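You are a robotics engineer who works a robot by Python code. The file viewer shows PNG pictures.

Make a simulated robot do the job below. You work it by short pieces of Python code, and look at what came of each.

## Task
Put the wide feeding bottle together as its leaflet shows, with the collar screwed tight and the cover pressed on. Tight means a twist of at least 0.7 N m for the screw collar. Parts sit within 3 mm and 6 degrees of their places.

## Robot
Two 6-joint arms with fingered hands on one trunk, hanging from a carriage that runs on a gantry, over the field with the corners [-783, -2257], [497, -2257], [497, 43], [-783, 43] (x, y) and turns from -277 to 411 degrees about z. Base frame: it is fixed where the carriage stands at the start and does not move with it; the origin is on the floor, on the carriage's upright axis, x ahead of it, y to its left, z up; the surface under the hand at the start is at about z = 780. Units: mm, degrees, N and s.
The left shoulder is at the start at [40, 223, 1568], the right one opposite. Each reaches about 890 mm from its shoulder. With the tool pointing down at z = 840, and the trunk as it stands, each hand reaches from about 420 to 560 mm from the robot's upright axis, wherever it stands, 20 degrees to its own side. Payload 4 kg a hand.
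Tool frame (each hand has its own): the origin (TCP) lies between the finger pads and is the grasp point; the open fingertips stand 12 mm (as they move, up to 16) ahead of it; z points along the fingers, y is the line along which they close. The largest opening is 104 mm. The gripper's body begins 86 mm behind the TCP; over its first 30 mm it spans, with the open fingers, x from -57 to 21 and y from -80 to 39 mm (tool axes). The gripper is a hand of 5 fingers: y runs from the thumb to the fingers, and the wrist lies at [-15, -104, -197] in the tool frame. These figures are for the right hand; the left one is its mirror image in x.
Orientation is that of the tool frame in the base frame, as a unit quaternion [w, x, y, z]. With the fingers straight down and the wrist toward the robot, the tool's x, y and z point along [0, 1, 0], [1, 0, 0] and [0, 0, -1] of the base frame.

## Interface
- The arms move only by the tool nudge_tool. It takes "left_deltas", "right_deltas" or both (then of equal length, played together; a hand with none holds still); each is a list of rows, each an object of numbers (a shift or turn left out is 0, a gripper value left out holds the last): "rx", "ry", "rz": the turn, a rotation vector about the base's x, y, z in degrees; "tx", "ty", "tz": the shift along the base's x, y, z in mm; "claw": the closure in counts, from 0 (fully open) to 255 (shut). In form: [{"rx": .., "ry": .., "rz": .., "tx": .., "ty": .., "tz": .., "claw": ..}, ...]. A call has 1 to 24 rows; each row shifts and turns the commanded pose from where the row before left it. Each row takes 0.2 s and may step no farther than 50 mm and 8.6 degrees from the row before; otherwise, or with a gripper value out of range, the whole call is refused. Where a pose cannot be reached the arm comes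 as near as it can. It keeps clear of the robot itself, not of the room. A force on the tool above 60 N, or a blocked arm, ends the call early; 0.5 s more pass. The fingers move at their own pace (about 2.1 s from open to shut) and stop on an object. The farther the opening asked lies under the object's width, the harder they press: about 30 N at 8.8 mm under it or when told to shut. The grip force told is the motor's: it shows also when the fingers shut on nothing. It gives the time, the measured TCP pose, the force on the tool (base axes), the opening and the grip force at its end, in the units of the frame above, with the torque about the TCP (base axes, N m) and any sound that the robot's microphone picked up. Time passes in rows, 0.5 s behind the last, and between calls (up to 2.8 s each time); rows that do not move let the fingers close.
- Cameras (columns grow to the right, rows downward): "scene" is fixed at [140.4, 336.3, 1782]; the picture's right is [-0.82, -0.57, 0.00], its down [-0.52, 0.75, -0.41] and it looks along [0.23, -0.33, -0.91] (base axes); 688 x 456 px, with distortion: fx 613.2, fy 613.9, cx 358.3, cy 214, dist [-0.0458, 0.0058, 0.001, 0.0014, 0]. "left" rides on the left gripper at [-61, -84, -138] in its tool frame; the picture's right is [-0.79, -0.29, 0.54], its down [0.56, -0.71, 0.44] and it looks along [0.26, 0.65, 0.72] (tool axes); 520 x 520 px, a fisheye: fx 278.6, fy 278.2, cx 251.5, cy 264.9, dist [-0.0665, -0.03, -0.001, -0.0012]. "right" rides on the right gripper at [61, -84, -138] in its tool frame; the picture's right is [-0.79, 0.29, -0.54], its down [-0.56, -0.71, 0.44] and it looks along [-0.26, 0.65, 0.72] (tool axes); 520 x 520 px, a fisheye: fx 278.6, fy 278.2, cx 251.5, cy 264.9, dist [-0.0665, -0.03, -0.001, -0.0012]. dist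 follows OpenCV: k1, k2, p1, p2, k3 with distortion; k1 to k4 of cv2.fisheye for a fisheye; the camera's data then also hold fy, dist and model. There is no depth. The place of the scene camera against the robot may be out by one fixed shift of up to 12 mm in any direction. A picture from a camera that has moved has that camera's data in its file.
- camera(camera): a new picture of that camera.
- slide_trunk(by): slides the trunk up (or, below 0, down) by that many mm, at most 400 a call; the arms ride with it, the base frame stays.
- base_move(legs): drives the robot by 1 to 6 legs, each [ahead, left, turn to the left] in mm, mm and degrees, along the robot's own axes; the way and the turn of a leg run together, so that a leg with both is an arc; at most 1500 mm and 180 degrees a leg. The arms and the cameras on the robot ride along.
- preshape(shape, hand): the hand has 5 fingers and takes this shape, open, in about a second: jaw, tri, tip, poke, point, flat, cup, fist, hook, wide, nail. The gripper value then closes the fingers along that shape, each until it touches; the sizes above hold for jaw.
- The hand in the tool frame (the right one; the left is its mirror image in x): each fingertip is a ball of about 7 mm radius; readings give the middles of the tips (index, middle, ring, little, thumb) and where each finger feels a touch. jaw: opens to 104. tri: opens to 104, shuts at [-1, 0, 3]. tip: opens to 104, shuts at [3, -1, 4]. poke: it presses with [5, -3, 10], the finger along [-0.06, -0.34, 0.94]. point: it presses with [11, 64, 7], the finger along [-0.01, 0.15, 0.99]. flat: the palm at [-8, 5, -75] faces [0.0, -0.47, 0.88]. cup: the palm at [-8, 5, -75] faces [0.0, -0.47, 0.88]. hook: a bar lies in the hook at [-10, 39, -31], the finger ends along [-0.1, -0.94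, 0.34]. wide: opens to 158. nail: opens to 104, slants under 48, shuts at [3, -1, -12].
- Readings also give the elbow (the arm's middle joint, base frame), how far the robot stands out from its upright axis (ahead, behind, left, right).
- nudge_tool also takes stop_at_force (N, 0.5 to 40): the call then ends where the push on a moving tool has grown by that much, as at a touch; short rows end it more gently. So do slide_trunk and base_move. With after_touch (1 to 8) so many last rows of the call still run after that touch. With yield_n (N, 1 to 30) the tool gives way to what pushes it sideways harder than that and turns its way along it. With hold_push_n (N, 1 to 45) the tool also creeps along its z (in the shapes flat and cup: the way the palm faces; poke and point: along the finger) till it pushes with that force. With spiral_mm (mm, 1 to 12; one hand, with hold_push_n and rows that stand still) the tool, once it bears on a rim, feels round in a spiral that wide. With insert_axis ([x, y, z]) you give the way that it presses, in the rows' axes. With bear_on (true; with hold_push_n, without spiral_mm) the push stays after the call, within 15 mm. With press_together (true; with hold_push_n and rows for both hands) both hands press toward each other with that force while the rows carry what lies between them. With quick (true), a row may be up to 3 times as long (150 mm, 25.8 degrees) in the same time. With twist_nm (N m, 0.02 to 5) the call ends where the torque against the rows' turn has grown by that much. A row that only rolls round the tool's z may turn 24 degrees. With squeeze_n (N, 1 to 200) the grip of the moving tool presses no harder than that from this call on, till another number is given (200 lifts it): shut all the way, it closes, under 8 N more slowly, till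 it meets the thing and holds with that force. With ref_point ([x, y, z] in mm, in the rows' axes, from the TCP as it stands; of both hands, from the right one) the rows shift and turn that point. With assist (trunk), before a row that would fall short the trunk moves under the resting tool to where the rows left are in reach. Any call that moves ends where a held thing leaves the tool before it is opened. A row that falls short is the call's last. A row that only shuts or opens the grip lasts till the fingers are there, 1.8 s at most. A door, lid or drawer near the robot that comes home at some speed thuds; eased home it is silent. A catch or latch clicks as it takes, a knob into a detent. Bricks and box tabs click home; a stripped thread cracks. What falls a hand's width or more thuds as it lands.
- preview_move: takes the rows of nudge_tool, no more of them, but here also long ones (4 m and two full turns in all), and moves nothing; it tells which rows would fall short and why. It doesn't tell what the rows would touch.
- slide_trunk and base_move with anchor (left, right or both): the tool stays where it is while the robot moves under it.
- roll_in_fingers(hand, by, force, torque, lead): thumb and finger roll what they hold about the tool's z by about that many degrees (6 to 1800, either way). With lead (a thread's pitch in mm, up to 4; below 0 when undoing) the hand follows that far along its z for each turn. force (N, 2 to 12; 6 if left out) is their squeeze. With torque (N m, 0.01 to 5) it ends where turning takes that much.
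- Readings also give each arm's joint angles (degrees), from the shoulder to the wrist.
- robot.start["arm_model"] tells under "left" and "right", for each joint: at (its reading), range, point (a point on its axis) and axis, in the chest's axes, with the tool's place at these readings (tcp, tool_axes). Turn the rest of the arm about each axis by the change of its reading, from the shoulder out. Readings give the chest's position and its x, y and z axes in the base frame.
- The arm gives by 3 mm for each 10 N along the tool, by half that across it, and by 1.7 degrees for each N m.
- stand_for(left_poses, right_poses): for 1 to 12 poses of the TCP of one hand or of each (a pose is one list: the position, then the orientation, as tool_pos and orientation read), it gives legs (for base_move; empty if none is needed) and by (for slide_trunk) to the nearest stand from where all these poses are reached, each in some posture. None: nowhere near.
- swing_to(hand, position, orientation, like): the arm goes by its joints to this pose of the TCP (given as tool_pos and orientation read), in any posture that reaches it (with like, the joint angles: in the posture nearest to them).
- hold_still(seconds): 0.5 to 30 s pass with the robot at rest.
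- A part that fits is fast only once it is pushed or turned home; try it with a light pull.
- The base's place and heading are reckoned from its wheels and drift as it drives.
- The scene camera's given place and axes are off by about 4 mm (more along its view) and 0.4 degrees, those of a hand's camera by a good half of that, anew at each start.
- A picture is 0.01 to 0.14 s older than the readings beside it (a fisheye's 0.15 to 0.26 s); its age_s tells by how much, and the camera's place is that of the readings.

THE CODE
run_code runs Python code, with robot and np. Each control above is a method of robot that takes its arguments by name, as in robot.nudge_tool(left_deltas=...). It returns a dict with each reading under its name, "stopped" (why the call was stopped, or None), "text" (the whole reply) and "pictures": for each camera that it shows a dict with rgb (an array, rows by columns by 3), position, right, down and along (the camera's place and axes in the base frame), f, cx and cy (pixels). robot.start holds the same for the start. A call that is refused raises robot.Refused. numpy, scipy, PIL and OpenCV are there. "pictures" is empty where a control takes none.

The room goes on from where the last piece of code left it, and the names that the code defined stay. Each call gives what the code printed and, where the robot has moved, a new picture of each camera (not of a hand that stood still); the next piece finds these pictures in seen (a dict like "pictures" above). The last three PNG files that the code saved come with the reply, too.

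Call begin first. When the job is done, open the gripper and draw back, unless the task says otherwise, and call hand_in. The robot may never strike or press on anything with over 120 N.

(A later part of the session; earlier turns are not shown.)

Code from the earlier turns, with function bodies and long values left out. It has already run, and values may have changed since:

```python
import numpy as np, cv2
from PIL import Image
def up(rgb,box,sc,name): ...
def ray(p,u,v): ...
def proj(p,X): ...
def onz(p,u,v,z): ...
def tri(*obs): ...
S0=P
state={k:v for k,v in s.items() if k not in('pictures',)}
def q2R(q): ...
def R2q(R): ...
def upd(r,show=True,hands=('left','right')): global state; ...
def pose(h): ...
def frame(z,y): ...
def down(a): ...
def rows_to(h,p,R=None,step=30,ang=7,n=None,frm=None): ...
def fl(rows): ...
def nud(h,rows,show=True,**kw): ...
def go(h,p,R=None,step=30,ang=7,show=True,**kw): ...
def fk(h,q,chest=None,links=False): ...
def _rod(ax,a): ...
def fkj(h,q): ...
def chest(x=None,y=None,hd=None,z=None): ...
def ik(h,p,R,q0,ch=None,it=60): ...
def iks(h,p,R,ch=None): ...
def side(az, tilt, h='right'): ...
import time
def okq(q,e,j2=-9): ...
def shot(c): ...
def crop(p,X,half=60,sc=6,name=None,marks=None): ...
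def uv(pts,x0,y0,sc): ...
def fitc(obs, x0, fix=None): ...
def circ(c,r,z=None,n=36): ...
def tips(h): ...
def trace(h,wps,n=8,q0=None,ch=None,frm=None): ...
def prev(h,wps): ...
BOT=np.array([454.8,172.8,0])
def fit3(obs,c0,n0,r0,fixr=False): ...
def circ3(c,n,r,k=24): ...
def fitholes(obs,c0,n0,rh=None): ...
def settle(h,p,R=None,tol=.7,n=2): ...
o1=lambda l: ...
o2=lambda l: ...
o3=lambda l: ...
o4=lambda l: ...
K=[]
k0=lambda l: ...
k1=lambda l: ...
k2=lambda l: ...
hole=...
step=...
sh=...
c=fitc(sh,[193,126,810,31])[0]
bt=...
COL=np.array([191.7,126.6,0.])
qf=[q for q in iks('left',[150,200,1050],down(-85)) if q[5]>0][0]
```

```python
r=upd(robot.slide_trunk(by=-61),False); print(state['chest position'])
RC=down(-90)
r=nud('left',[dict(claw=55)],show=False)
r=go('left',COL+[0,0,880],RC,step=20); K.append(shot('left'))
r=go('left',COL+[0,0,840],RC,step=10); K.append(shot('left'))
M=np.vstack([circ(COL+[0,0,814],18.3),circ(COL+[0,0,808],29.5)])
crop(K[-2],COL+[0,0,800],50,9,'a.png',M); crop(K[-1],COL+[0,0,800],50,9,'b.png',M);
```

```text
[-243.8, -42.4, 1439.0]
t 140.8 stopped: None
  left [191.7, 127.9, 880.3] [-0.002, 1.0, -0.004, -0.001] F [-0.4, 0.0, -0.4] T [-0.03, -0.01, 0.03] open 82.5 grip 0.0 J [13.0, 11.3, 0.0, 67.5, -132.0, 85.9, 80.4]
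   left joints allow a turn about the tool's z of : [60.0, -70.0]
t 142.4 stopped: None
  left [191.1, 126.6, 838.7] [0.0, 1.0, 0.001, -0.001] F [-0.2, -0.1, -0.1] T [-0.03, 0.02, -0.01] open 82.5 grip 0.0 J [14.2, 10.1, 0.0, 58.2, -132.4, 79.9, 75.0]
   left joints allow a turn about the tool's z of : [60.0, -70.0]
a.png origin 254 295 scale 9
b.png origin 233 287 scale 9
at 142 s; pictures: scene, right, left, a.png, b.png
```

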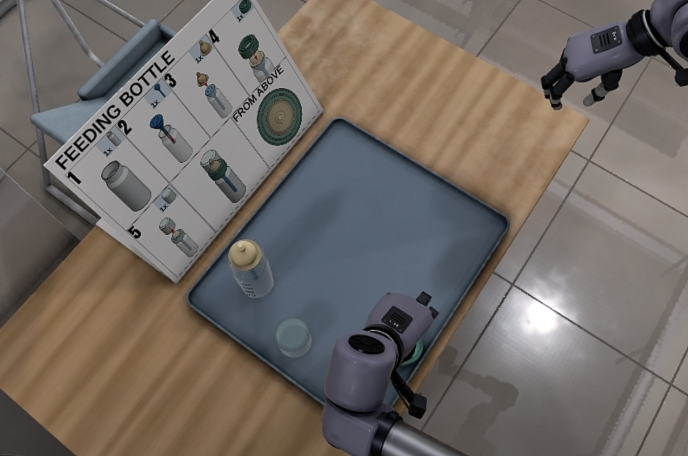

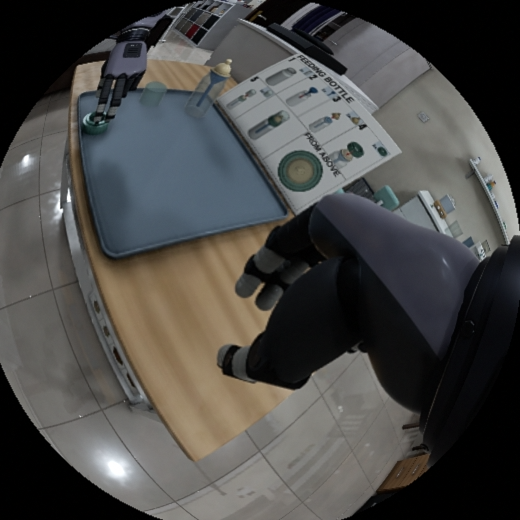

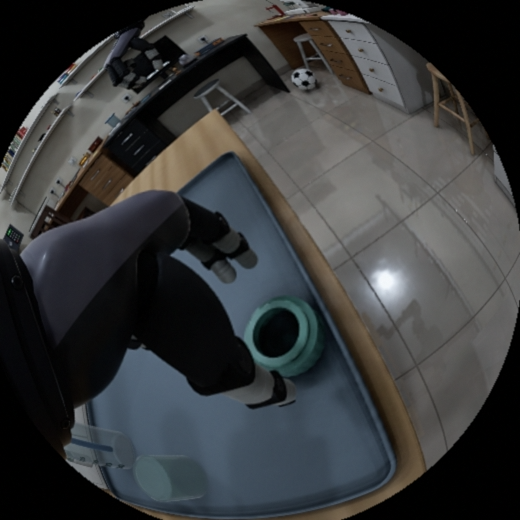

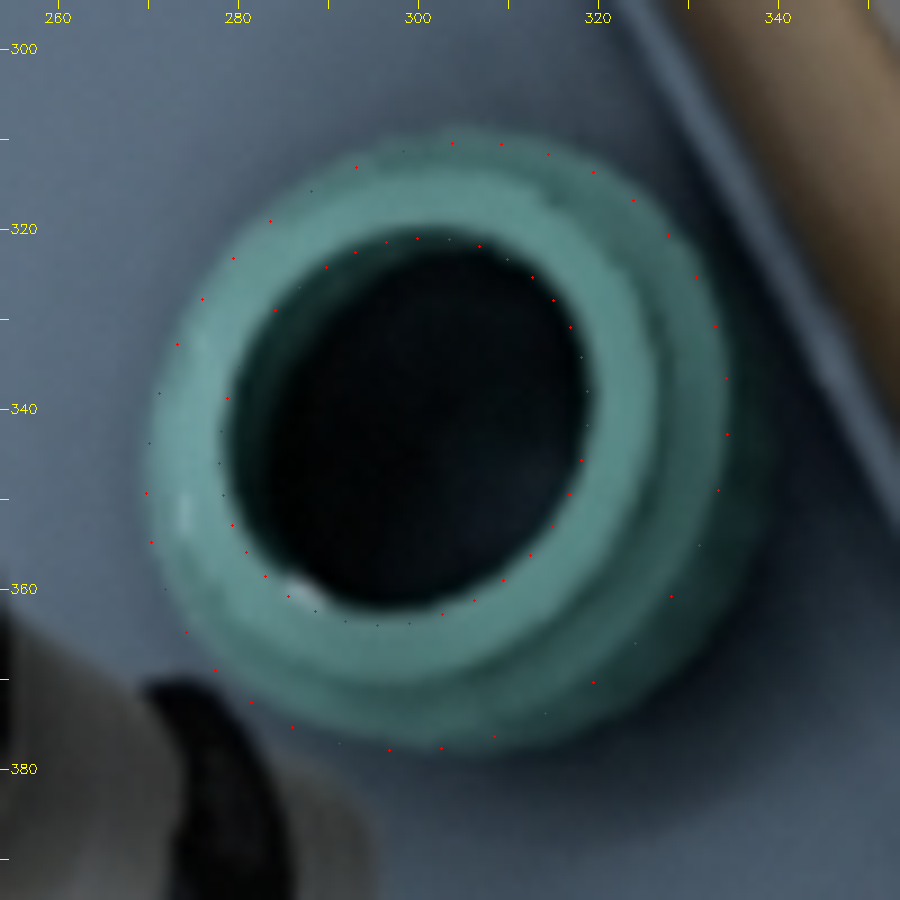

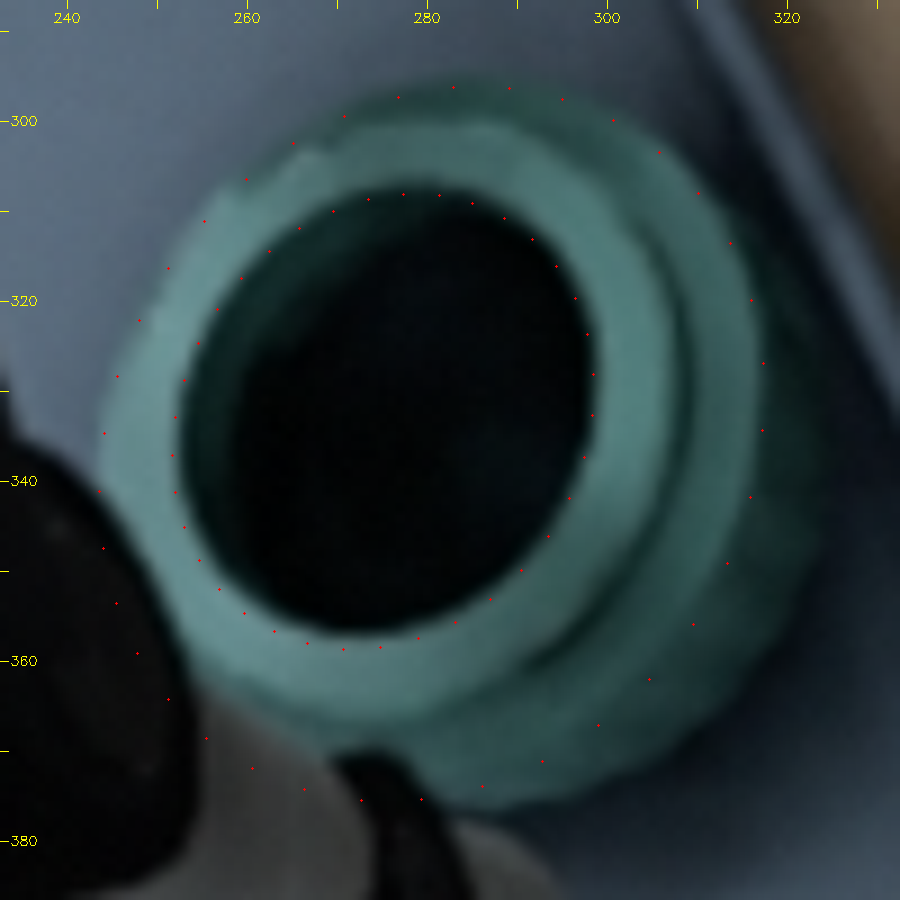

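```python
COL=np.array([191.0,125.9,0.])
r=go('left',COL+[0,0,801],RC,step=8,stop_at_force=3)
r=nud('left',[dict(claw=255),{},{},{}],squeeze_n=20); print(state['left_fingertips'])
pg,Rg=pose('left'); Kg=shot('left')
r=nud('left',[dict(tz=8)]*5)
p=shot('left'); pp,RR=pose('left')
M=np.vstack([circ(COL+[0,0,814],18.3),circ(COL+[0,0,808],29.5)]); locC=Rg.inv().apply(M-pg)
crop(Kg,pg,60,7,'a.png',M); crop(p,pp,60,7,'b.png',pp+RR.apply(locC));
```

```text
t 144.3 stopped: None
  left [192.0, 125.5, 800.5] [0.002, 1.0, 0.001, 0.002] F [-0.3, -0.4, -0.4] T [-0.03, -0.01, 0.01] open 82.5 grip 0.1 J [16.7, 9.2, 0.0, 47.0, -131.4, 73.9, 68.2]
   left joints allow a turn about the tool's z of : [50.0, -80.0]
t 146.6 stopped: None
  left [191.8, 125.3, 800.7] [0.002, 1.0, 0.001, 0.002] F [0.5, -0.5, 0.4] T [-0.01, 0.0, -0.02] open 48.9 grip 20.4 J [16.7, 9.2, 0.0, 47.1, -131.4, 73.9, 68.3]
   left_mean force : [0.02, -0.06, 0.11]
   left_touch : [[-8.1, 26.2, 4.0], [8.2, 27.3, 4.1], None, None, [-0.5, -30.4, 3.0]]
   right_mean force : [-0.14, -0.15, -0.17]
   left joints allow a turn about the tool's z of : [50.0, -80.0]
[[-8.7, 29.9, 3.2], [9.8, 31.4, 2.8], [25.4, -7.1, -62.2], [41.9, -10.5, -67.2], [0.9, -35.4, 3.1]]
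t 148.1 stopped: None
  left [190.5, 125.1, 842.0] [0.002, 1.0, 0.001, 0.002] F [0.5, -0.6, -0.6] T [0.03, 0.02, -0.01] open 48.5 grip 20.2 J [13.8, 10.3, 0.0, 59.2, -131.8, 80.2, 75.1]
   left_touch : [[-8.2, 25.6, 3.9], [8.5, 26.6, 3.6], None, None, [-0.2, -31.5, 3.1]]
   left joints allow a turn about the tool's z of : [60.0, -70.0]
a.png origin 195 263 scale 7
b.png origin 196 261 scale 7
at 148 s; pictures: scene, left, a.png, b.png
```

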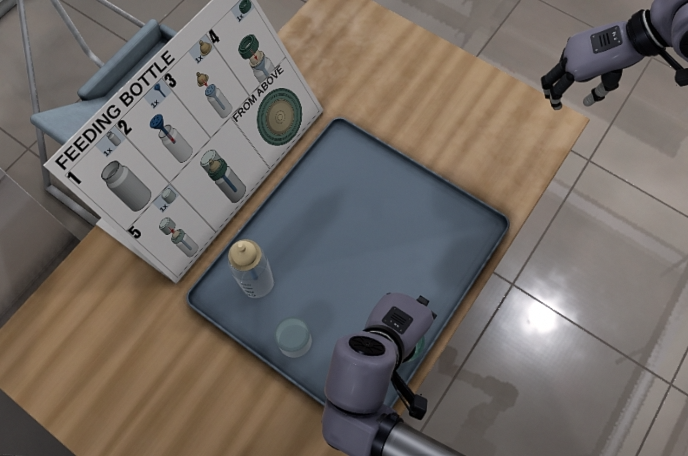

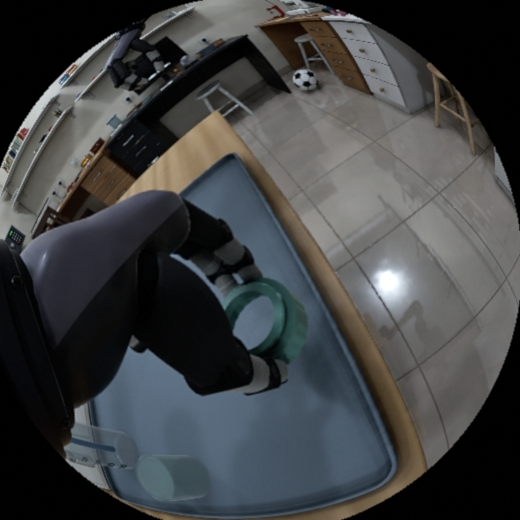

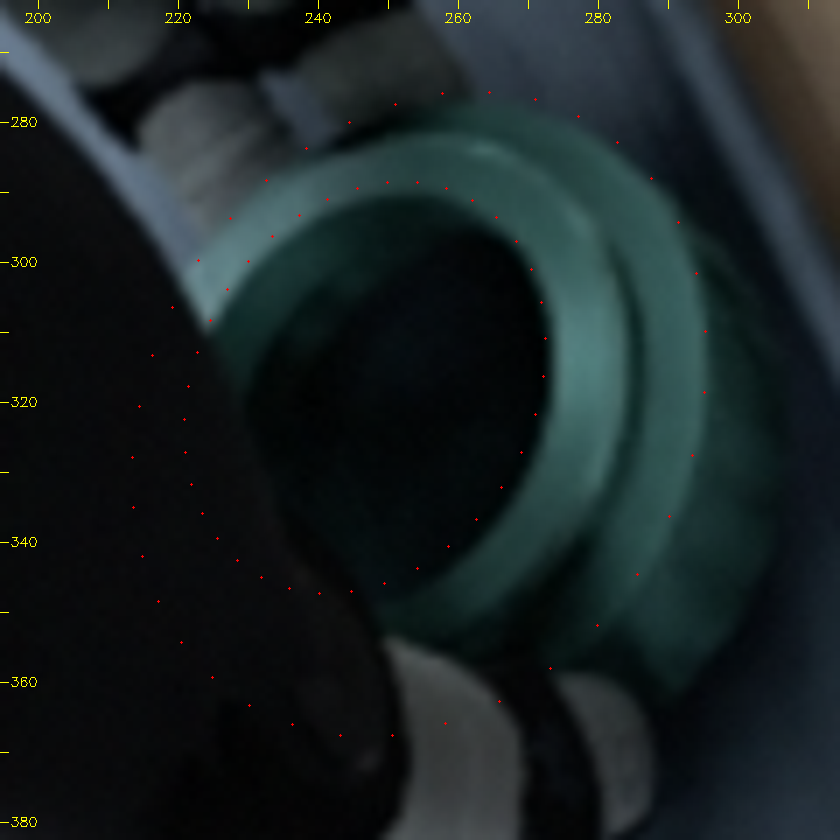

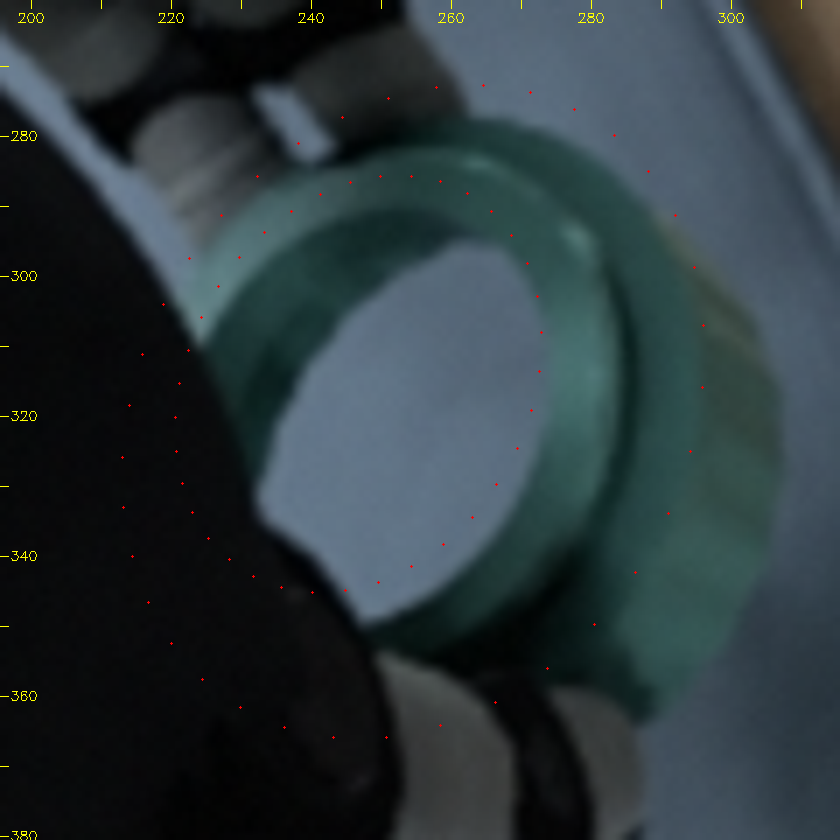

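```python
r=go('left',[170,150,1030],down(-75),step=20)
a=np.array(Image.fromarray(S0['scene']['rgb']).resize((1376,912)))
a=np.clip(a.astype(float)**0.6*9.5,0,255).astype(np.uint8)
for z,c in [(1500,(255,0,0)),(1300,(0,255,0)),(1100,(0,0,255)),(900,(255,255,0))]:
    for m in proj(S0['scene'],circ([0,0,z],138,n=90)): cv2.circle(a,(int(m[0]*2),int(m[1]*2)),2,c,-1)
Image.fromarray(a).save('a.png')
```

```text
t 150.5 stopped: None
  left [169.8, 149.4, 1029.0] [-0.002, 0.991, 0.13, 0.003] F [0.1, 1.1, 0.0] T [0.0, -0.01, -0.01] open 48.3 grip 19.6 J [8.0, 22.0, 0.0, 99.8, -122.5, 93.0, 114.5]
   left_touch : [[-8.2, 26.0, 3.7], [8.1, 27.2, 4.1], None, None, [-1.2, -31.1, 2.8]]
   left joints allow a turn about the tool's z of : [30.0, -50.0]
at 150 s; pictures: scene, left, a.png
```

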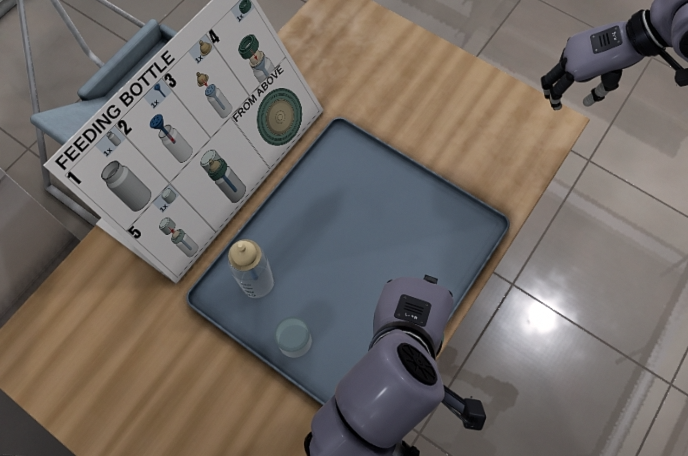

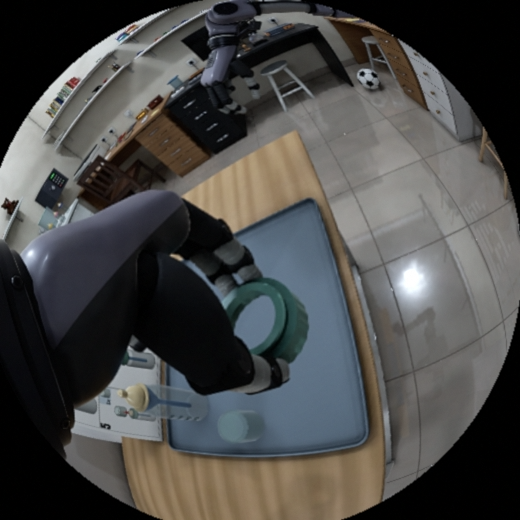

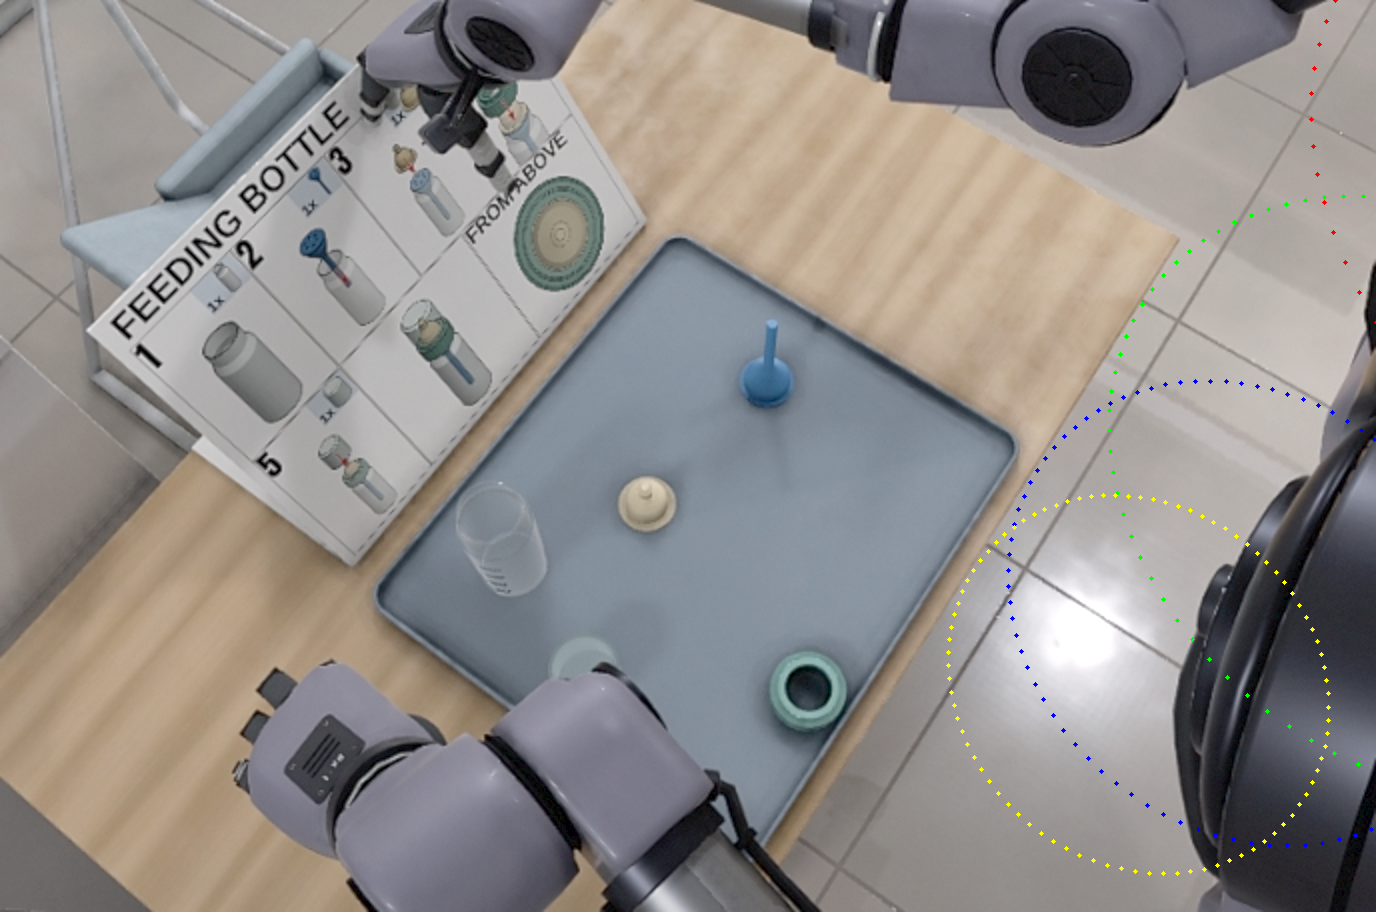

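```python
r=upd(robot.base_move(legs=[[233,75,0],[0,0,11.7]])); print(state['chest position'],state['robot x, y, heading'])
r=upd(robot.preshape(shape='tri',hand='right'),False)
r=nud('right',[dict(claw=0)],show=False)
HZ=850
RH=side(100,18)
zh=RH.apply([0,0,1]); zh2=np.array([zh[0],zh[1],0]); zh2/=np.linalg.norm(zh2)
wr=[([440,-60,930],side(90,45)),(BOT+[0,0,HZ+15]-zh2*110,RH),(BOT+[0,0,HZ],RH)]
trace('right',wr,n=4); prev('right',wr)
```

```text
t 153.2 stopped: None
  left [359.4, 303.2, 1027.9] [-0.001, 0.974, 0.227, 0.001] F [0.5, -0.1, 0.3] T [0.04, 0.0, 0.02] open 47.8 grip 20.5 J [8.1, 22.0, 0.0, 99.7, -122.5, 93.0, 114.4]
  right [453.8, -145.7, 974.0] [0.0, 0.367, 0.93, -0.001] F [-0.1, -1.4, -0.2] T [0.0, -0.05, -0.03] open 34.3 grip 0.0 J [-7.4, 16.0, 0.0, 118.5, 33.2, -76.7, -26.0]
   left_touch : [[-8.3, 25.9, 4.3], [8.2, 26.8, 4.2], None, None, [-0.1, -31.5, 3.0]]
[-10.1, 33.7, 1440.3] [-7.9, 35.1, 12.2]
    right 2 [-11.7  14.4 114.7  39.  -62.1  -2.3] 0
    right 4 [-16.3   7.5 109.9  40.3 -46.5  17.5] 0
    right 2 [ -7.5   5.4  93.   63.9 -44.8   0.5] 0
    right 4 [  6.6   3.8  63.7  91.8 -49.4 -24.9] 0
    right 2 [  8.   -2.1  60.4  88.2 -46.6 -27.4] 0
    right 4 [ 10.8  -7.4  54.   87.5 -43.4 -32.5] 0
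every row is in reach
right fingertips at the last pose, as now bent (base frame): [[507.0, 189.0, 858.0], [513.0, 183.0, 838.0], [459.0, 111.0, 841.0], [458.0, 100.0, 828.0], [397.0, 163.0, 848.0]]
at 155 s; pictures: scene, right, left
```

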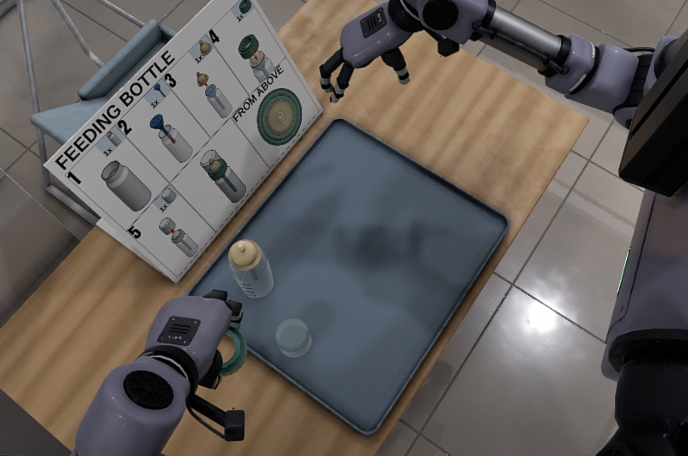

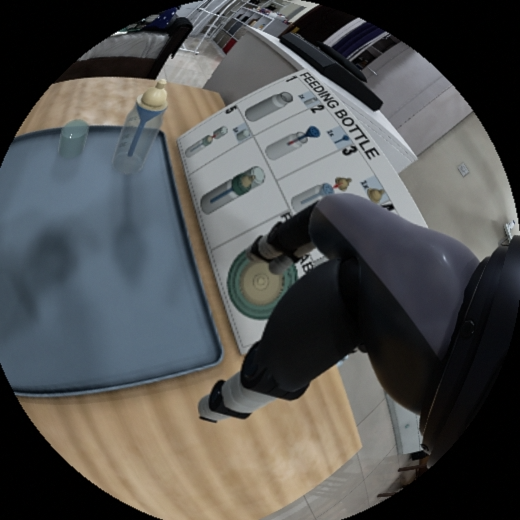

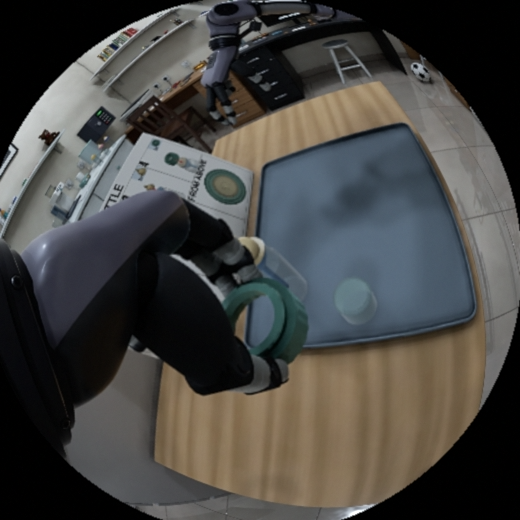

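```python
r=go('right',*wr[0],step=25,ang=6,show=False); G=[shot('right')]
r=go('right',*wr[1],step=20,ang=5); G.append(shot('right'))
def botm(B): return np.vstack([circ(B+[0,0,917.5],24.5),B+[0,0,957],circ(B+[0,0,787],28),circ(B+[0,0,850],29)])
crop(G[0],BOT+[0,0,875],80,6,'a.png',botm(BOT)); crop(G[1],BOT+[0,0,875],110,4,'b.png',botm(BOT));
```

```text
t 161.5 stopped: None
  right [473.0, 65.1, 863.8] [-0.451, 0.518, 0.621, 0.379] F [0.2, 0.2, -0.1] T [0.03, 0.01, 0.02] open 95.9 grip 0.0 J [6.5, 3.8, 0.0, 63.8, 91.9, -49.6, -25.0]
   left_touch : [[-8.1, 26.2, 3.7], [7.5, 26.6, 3.5], None, None, [0.4, -30.8, 2.8]]
   right joints allow a turn about the tool's z of : [130.0, -20.0]
a.png origin 3 219 scale 6
b.png origin 39 215 scale 4
at 161 s; pictures: scene, right, a.png, b.png
```

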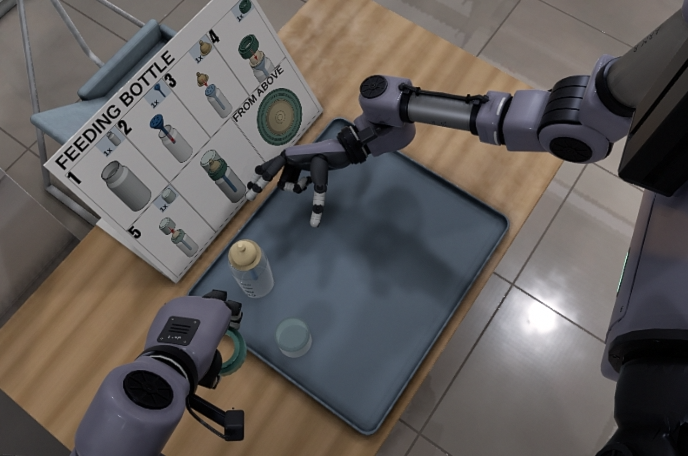

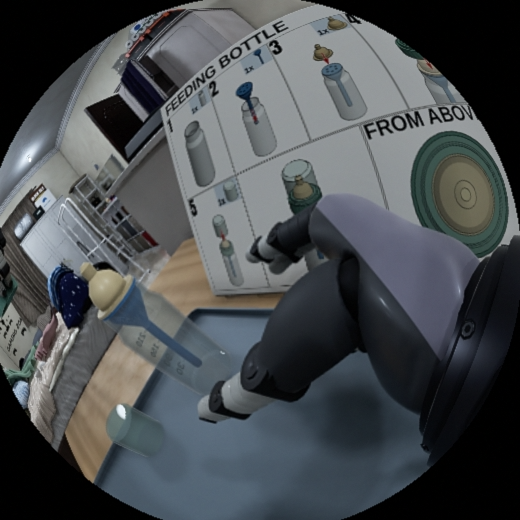

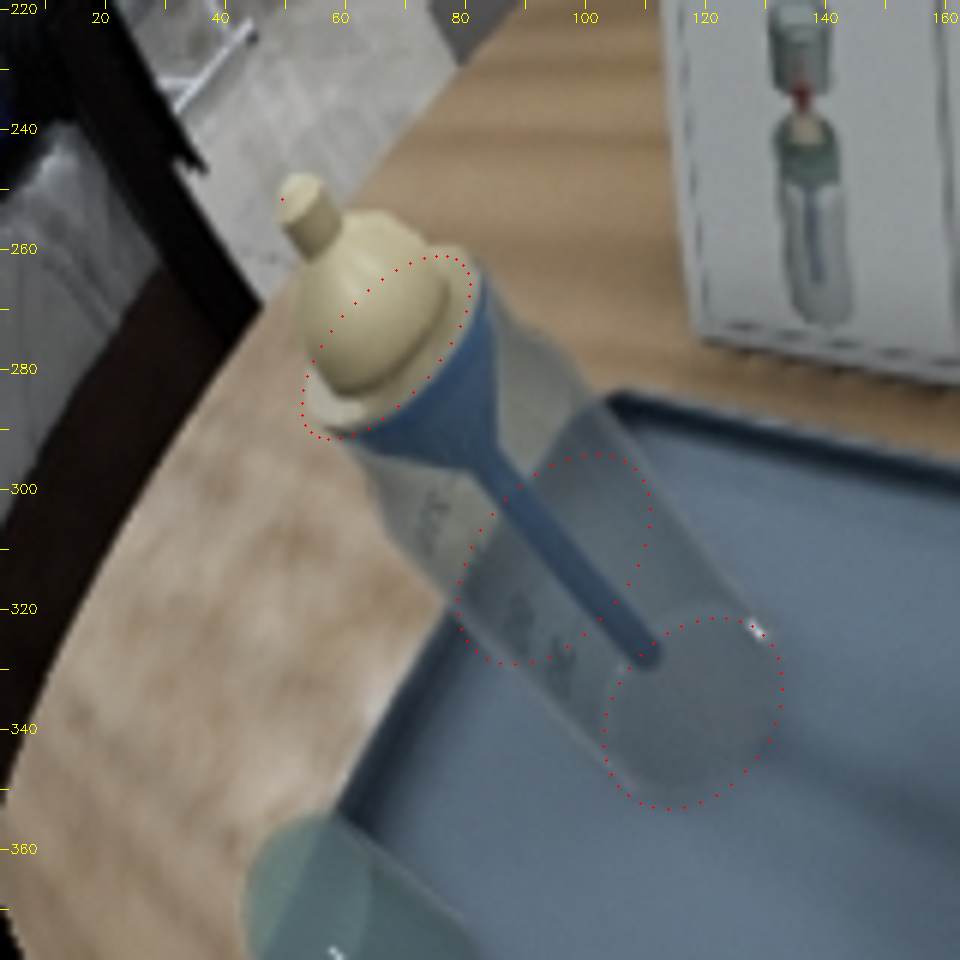

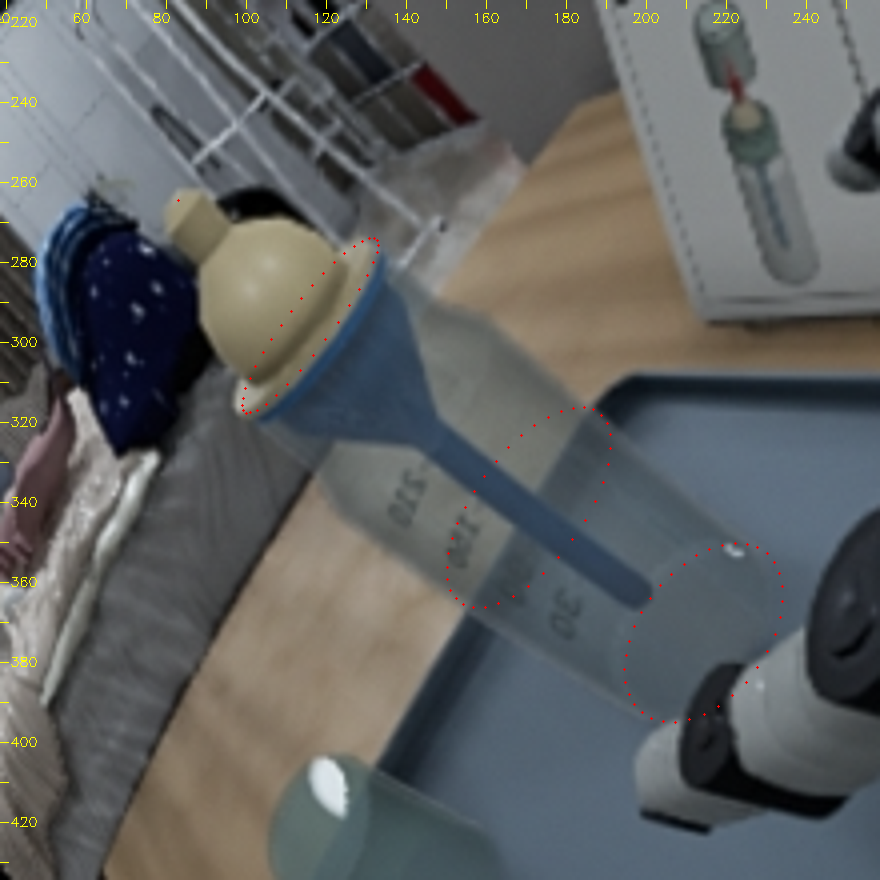

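```python
tgR=BOT+[0,0,HZ]-RH.apply([-1,-1.5,2.5])
r=go('right',tgR-zh2*45+[0,0,4],RH,step=12,stop_at_force=4,show=False)
r=go('right',tgR,RH,step=8,stop_at_force=3)
r=nud('right',[dict(claw=75)],show=False); print(state['right_fingertips'],state['right_opening'])
p=shot('right'); crop(p,BOT+[0,0,890],150,3,'a.png',np.vstack([botm(BOT),tips('right')[[0,1,4]]]));
p=shot('scene'); crop(p,BOT+[0,0,860],60,8,'b.png');
```

```text
t 168.8 stopped: None
  right [457.5, 171.9, 851.2] [-0.45, 0.523, 0.618, 0.376] F [-0.5, 0.1, -0.2] T [-0.01, 0.02, 0.0] open 95.9 grip 0.1 J [10.4, -7.5, 0.0, 55.0, 86.3, -43.1, -30.9]
   left_touch : [[-8.6, 26.1, 3.7], [8.4, 26.9, 3.4], None, None, [-0.5, -31.2, 2.9]]
   right joints allow a turn about the tool's z of : [10.0, -10.0]
[[10.6, 46.0, 3.6], [-10.5, 45.9, 4.3], [-26.6, -6.9, -54.4], [-42.2, -11.1, -60.3], [-0.2, -44.7, 3.1]] 73.9
a.png origin 53 135 scale 3
b.png origin 193 209 scale 8
at 170 s; pictures: scene, right, a.png, b.png
```

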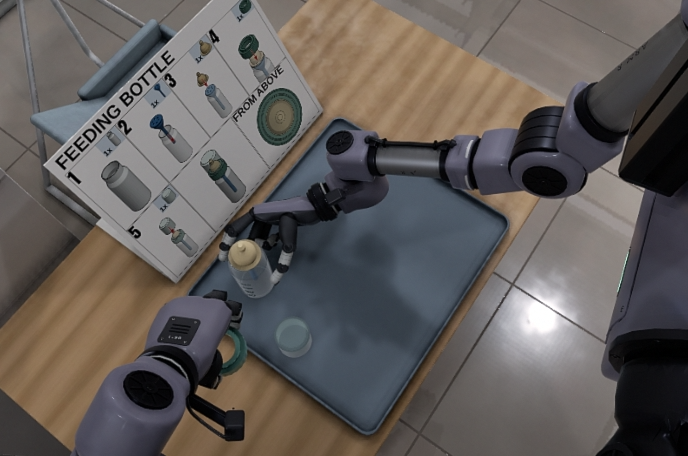

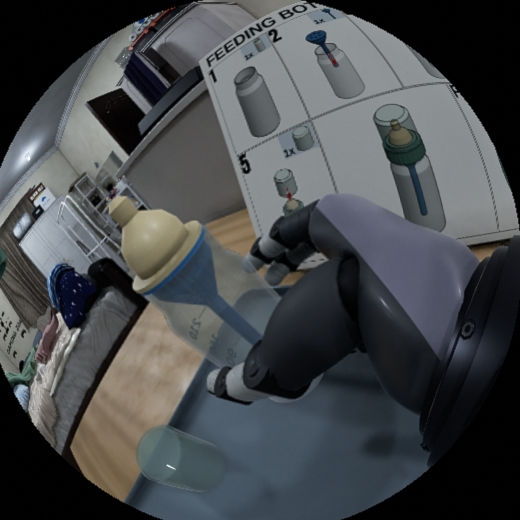

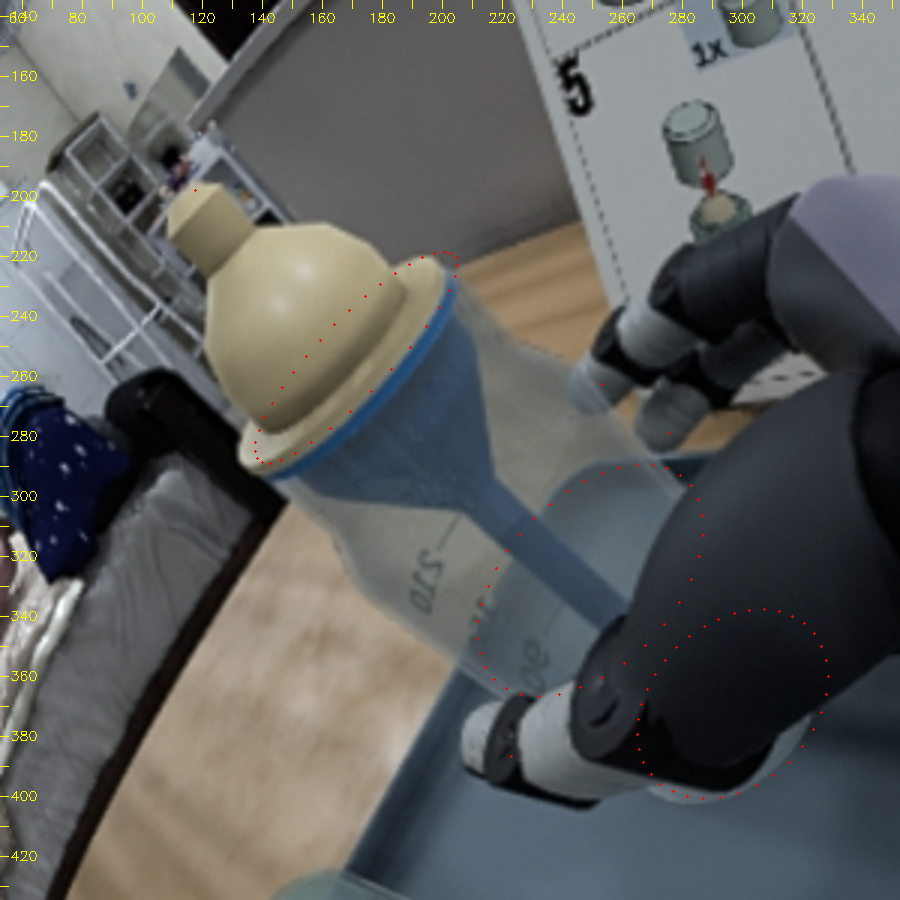

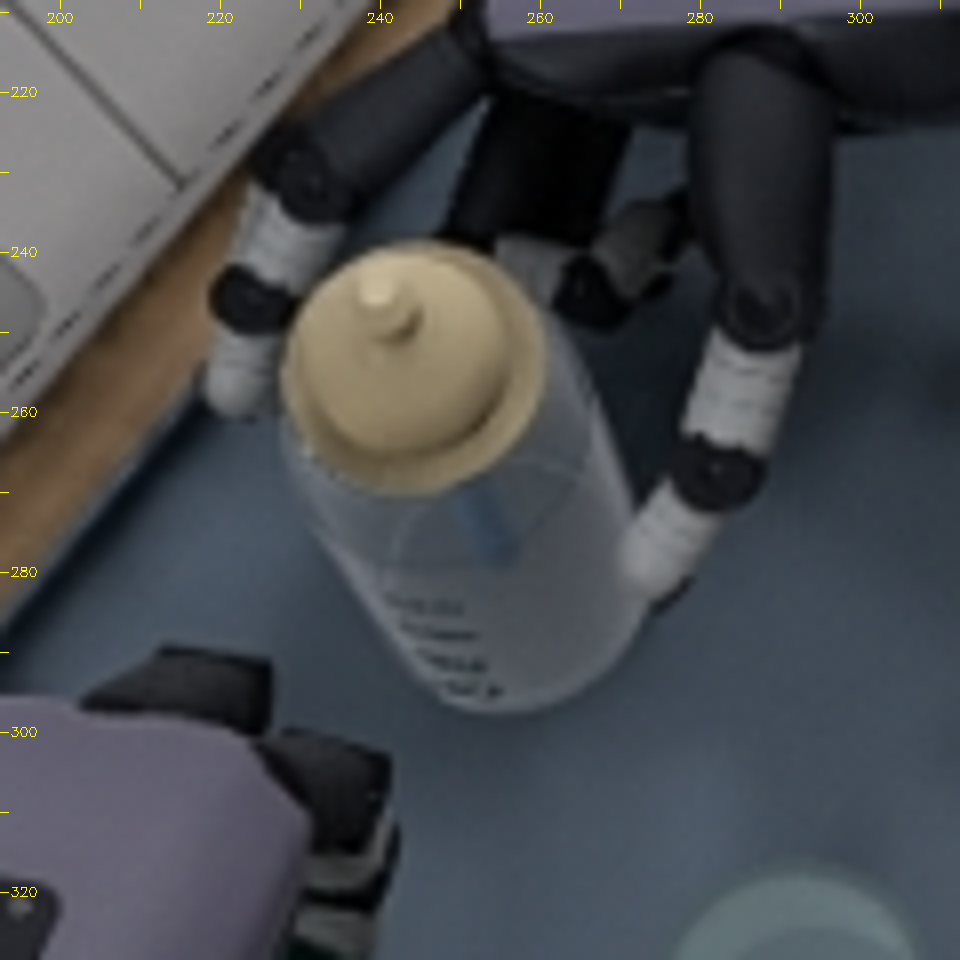

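```python
r=nud('right',[dict(claw=255),{},{},{},{}],squeeze_n=2); print(state['right_fingertips'])
r=nud('right',[dict(claw=255),{},{}],squeeze_n=8,show=False)
r=nud('right',[dict(claw=255),{},{}],squeeze_n=28); print(state['right_fingertips'])
p=shot('right'); G.append(p); crop(p,BOT+[0,0,890],150,3,'a.png',np.vstack([botm(BOT),tips('right')[[0,1,4]]]));
p=shot('scene'); crop(p,BOT+[0,0,860],60,8,'b.png');
```

```text
t 171.8 stopped: None
  right [457.2, 171.4, 851.1] [-0.45, 0.524, 0.618, 0.376] F [0.0, -0.4, 0.4] T [0.0, 0.02, -0.01] open 56.1 grip 1.8 J [10.4, -7.4, 0.0, 55.1, 86.2, -43.1, -30.8]
   left_mean force : [-0.02, -0.2, -0.18]
   left_touch : [[-8.6, 26.0, 3.6], [8.0, 26.9, 3.7], None, None, [-0.6, -30.9, 3.5]]
   right_mean force : [0.03, 0.04, 0.18]
   right_touch : [[8.6, 27.7, 3.7], [-10.3, 28.5, 4.4], None, None, [0.2, -30.1, 3.6]]
   right joints allow a turn about the tool's z of : [10.0, -10.0]
[[8.6, 34.6, 4.3], [-9.8, 33.7, 4.7], [-25.9, -5.6, -59.3], [-41.9, -10.3, -64.2], [-0.8, -36.6, 3.4]]
t 173.7 stopped: None
  right [457.5, 171.6, 850.5] [-0.45, 0.524, 0.617, 0.376] F [0.3, -1.2, 0.9] T [-0.02, 0.08, -0.01] open 46.4 grip 28.0 J [10.4, -7.5, 0.0, 55.1, 86.1, -43.1, -30.6]
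   left_mean force : [0.12, 0.18, -0.23]
   left_touch : [[-8.0, 26.4, 3.6], [6.5, 26.4, 5.1], None, None, [-0.9, -30.6, 3.0]]
   right_mean force : [-0.23, -0.06, 0.35]
   right_touch : [[7.8, 28.6, 3.8], [-10.1, 27.7, 4.2], None, None, [-0.5, -30.1, 2.5]]
   right joints allow a turn about the tool's z of : [10.0, -10.0]
[[7.0, 32.5, 3.1], [-10.0, 32.8, 4.3], [-26.6, -5.5, -65.9], [-43.5, -6.8, -70.3], [-1.4, -33.7, 3.2]]
a.png origin 53 136 scale 3
b.png origin 193 209 scale 8
at 174 s; pictures: scene, right, a.png, b.png
```

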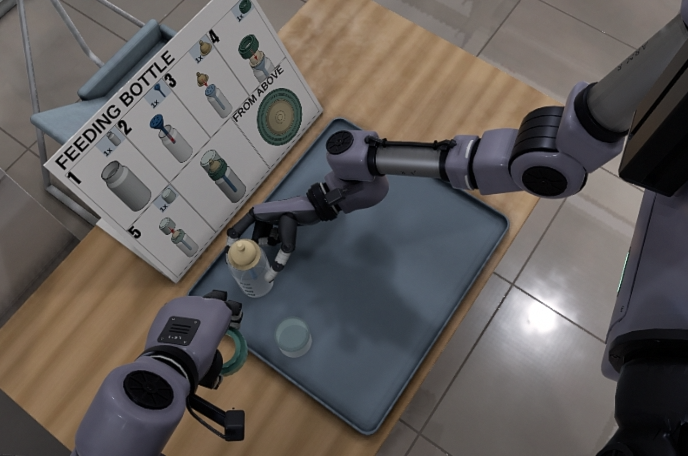

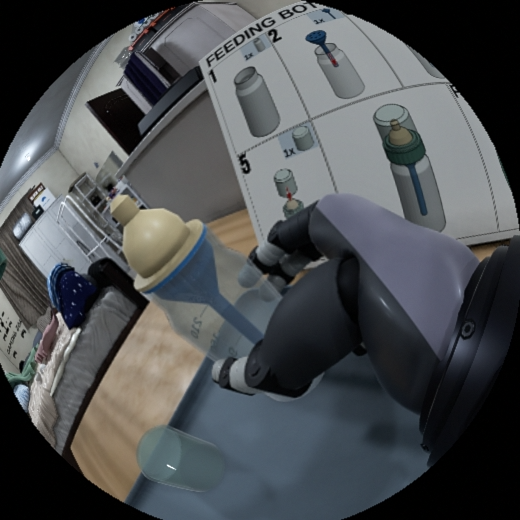

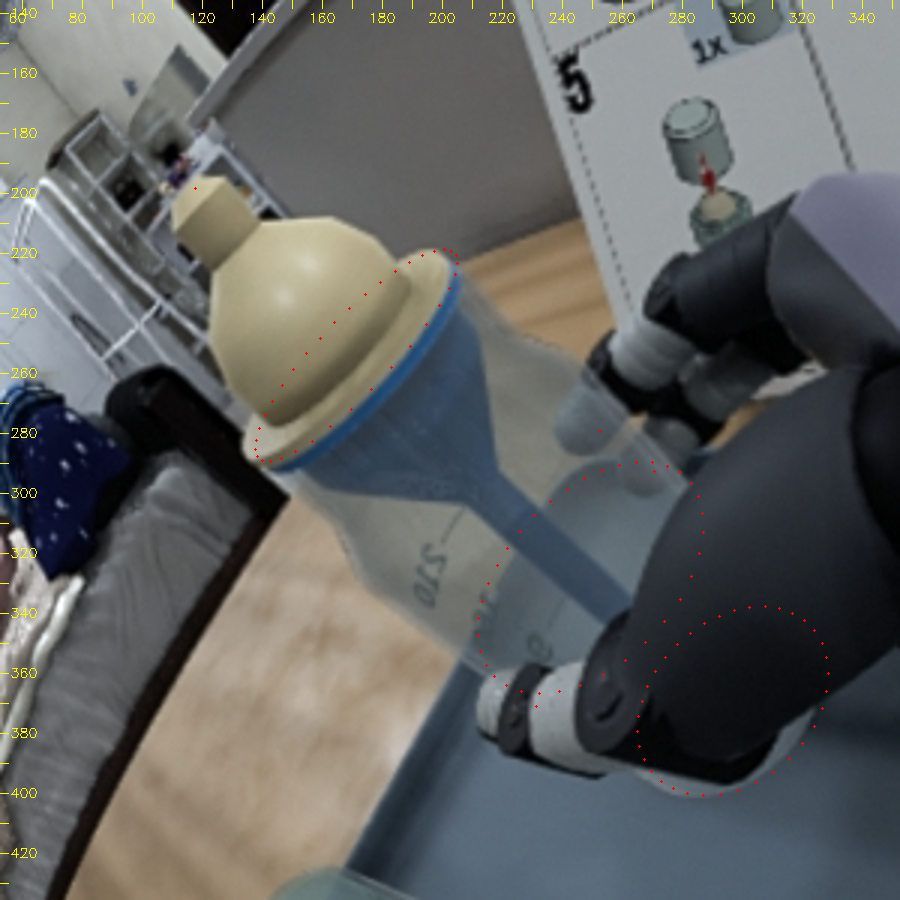

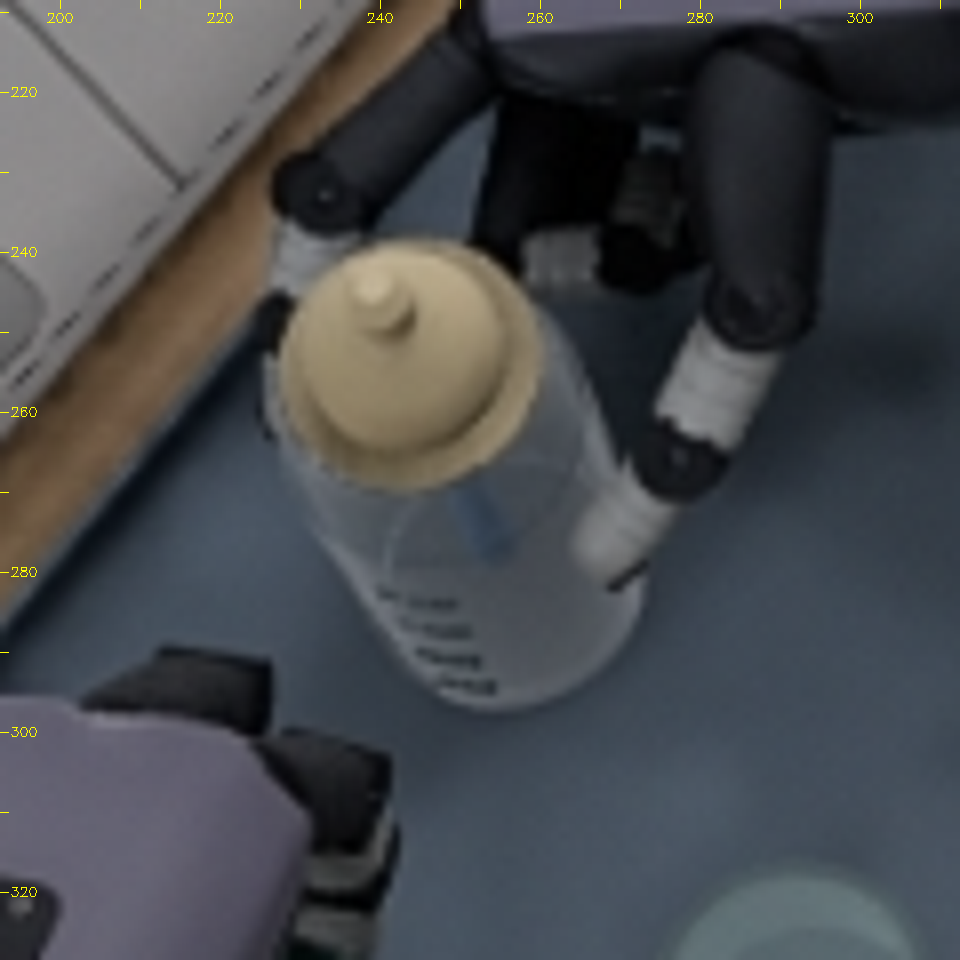

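```python
BOT=np.array([455.6,172.6,0.])
RS=down(-50); cl=np.array([0.3,-2.1,0])
wl=[(BOT+[0,0,1000]-RS.apply(cl),RS),(BOT+[0,0,910]-RS.apply(cl),RS),(BOT+[0,0,910]-down(-120).apply(cl),down(-120))]
trace('left',wl,n=4); prev('left',wl)
r=go('left',wl[0][0]+[0,0,15],RS,step=20,show=False)
r=go('left',wl[0][0]-[0,0,15],RS,step=10)
def colm():
    pp,RR=pose('left'); return pp+RR.apply(np.vstack([circ(cl+[0,0,-13.3],18.3),circ(cl+[0,0,16],29.5)]))
Q=[shot('left'),shot('right')]
crop(Q[0],BOT+[0,0,960],70,6,'a.png',np.vstack([botm(BOT),colm()])); crop(Q[1],BOT+[0,0,950],110,4,'b.png',np.vstack([botm(BOT),colm()]));
```

```text
left 2 [  11.1    7.5   96.9 -138.4   91.7  118.2] 0
    left 4 [  13.8   -5.1   91.1 -153.    86.1  121.2] 0
    left 2 [  12.4   -4.7   84.4 -152.1   79.   117.4] 0
    left 4 [  12.    -4.3   76.4 -150.6   71.7  113.1] 0
    left 2 [  23.7   -3.5   59.2 -146.4   87.4   81.7] 0
    left 4 [  37.1   -5.8   38.1 -155.8   98.6   51.2] 0
every row is in reach
left fingertips at the last pose, as now bent (base frame): [[431.0, 149.0, 907.0], [446.0, 140.0, 907.0], [478.0, 161.0, 976.0], [493.0, 156.0, 981.0], [471.0, 203.0, 908.0]]
t 177.9 stopped: None
  left [456.4, 169.5, 986.0] [0.001, 0.939, 0.343, 0.003] F [-0.3, -0.2, -0.3] T [-0.02, 0.05, 0.02] open 47.8 grip 19.8 J [13.1, -5.1, 0.0, 89.4, -152.7, 83.6, 119.8]
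   left_touch : [[-8.0, 26.6, 3.2], [7.6, 27.2, 4.5], None, None, [-1.0, -31.2, 3.5]]
   right_touch : [[8.1, 28.2, 3.8], [-10.0, 29.5, 3.8], None, None, [-0.2, -29.8, 2.9]]
   left joints allow a turn about the tool's z of : [80.0, -20.0]
a.png origin 204 268 scale 6
b.png origin 17 97 scale 4
at 178 s; pictures: scene, left, a.png, b.png
```

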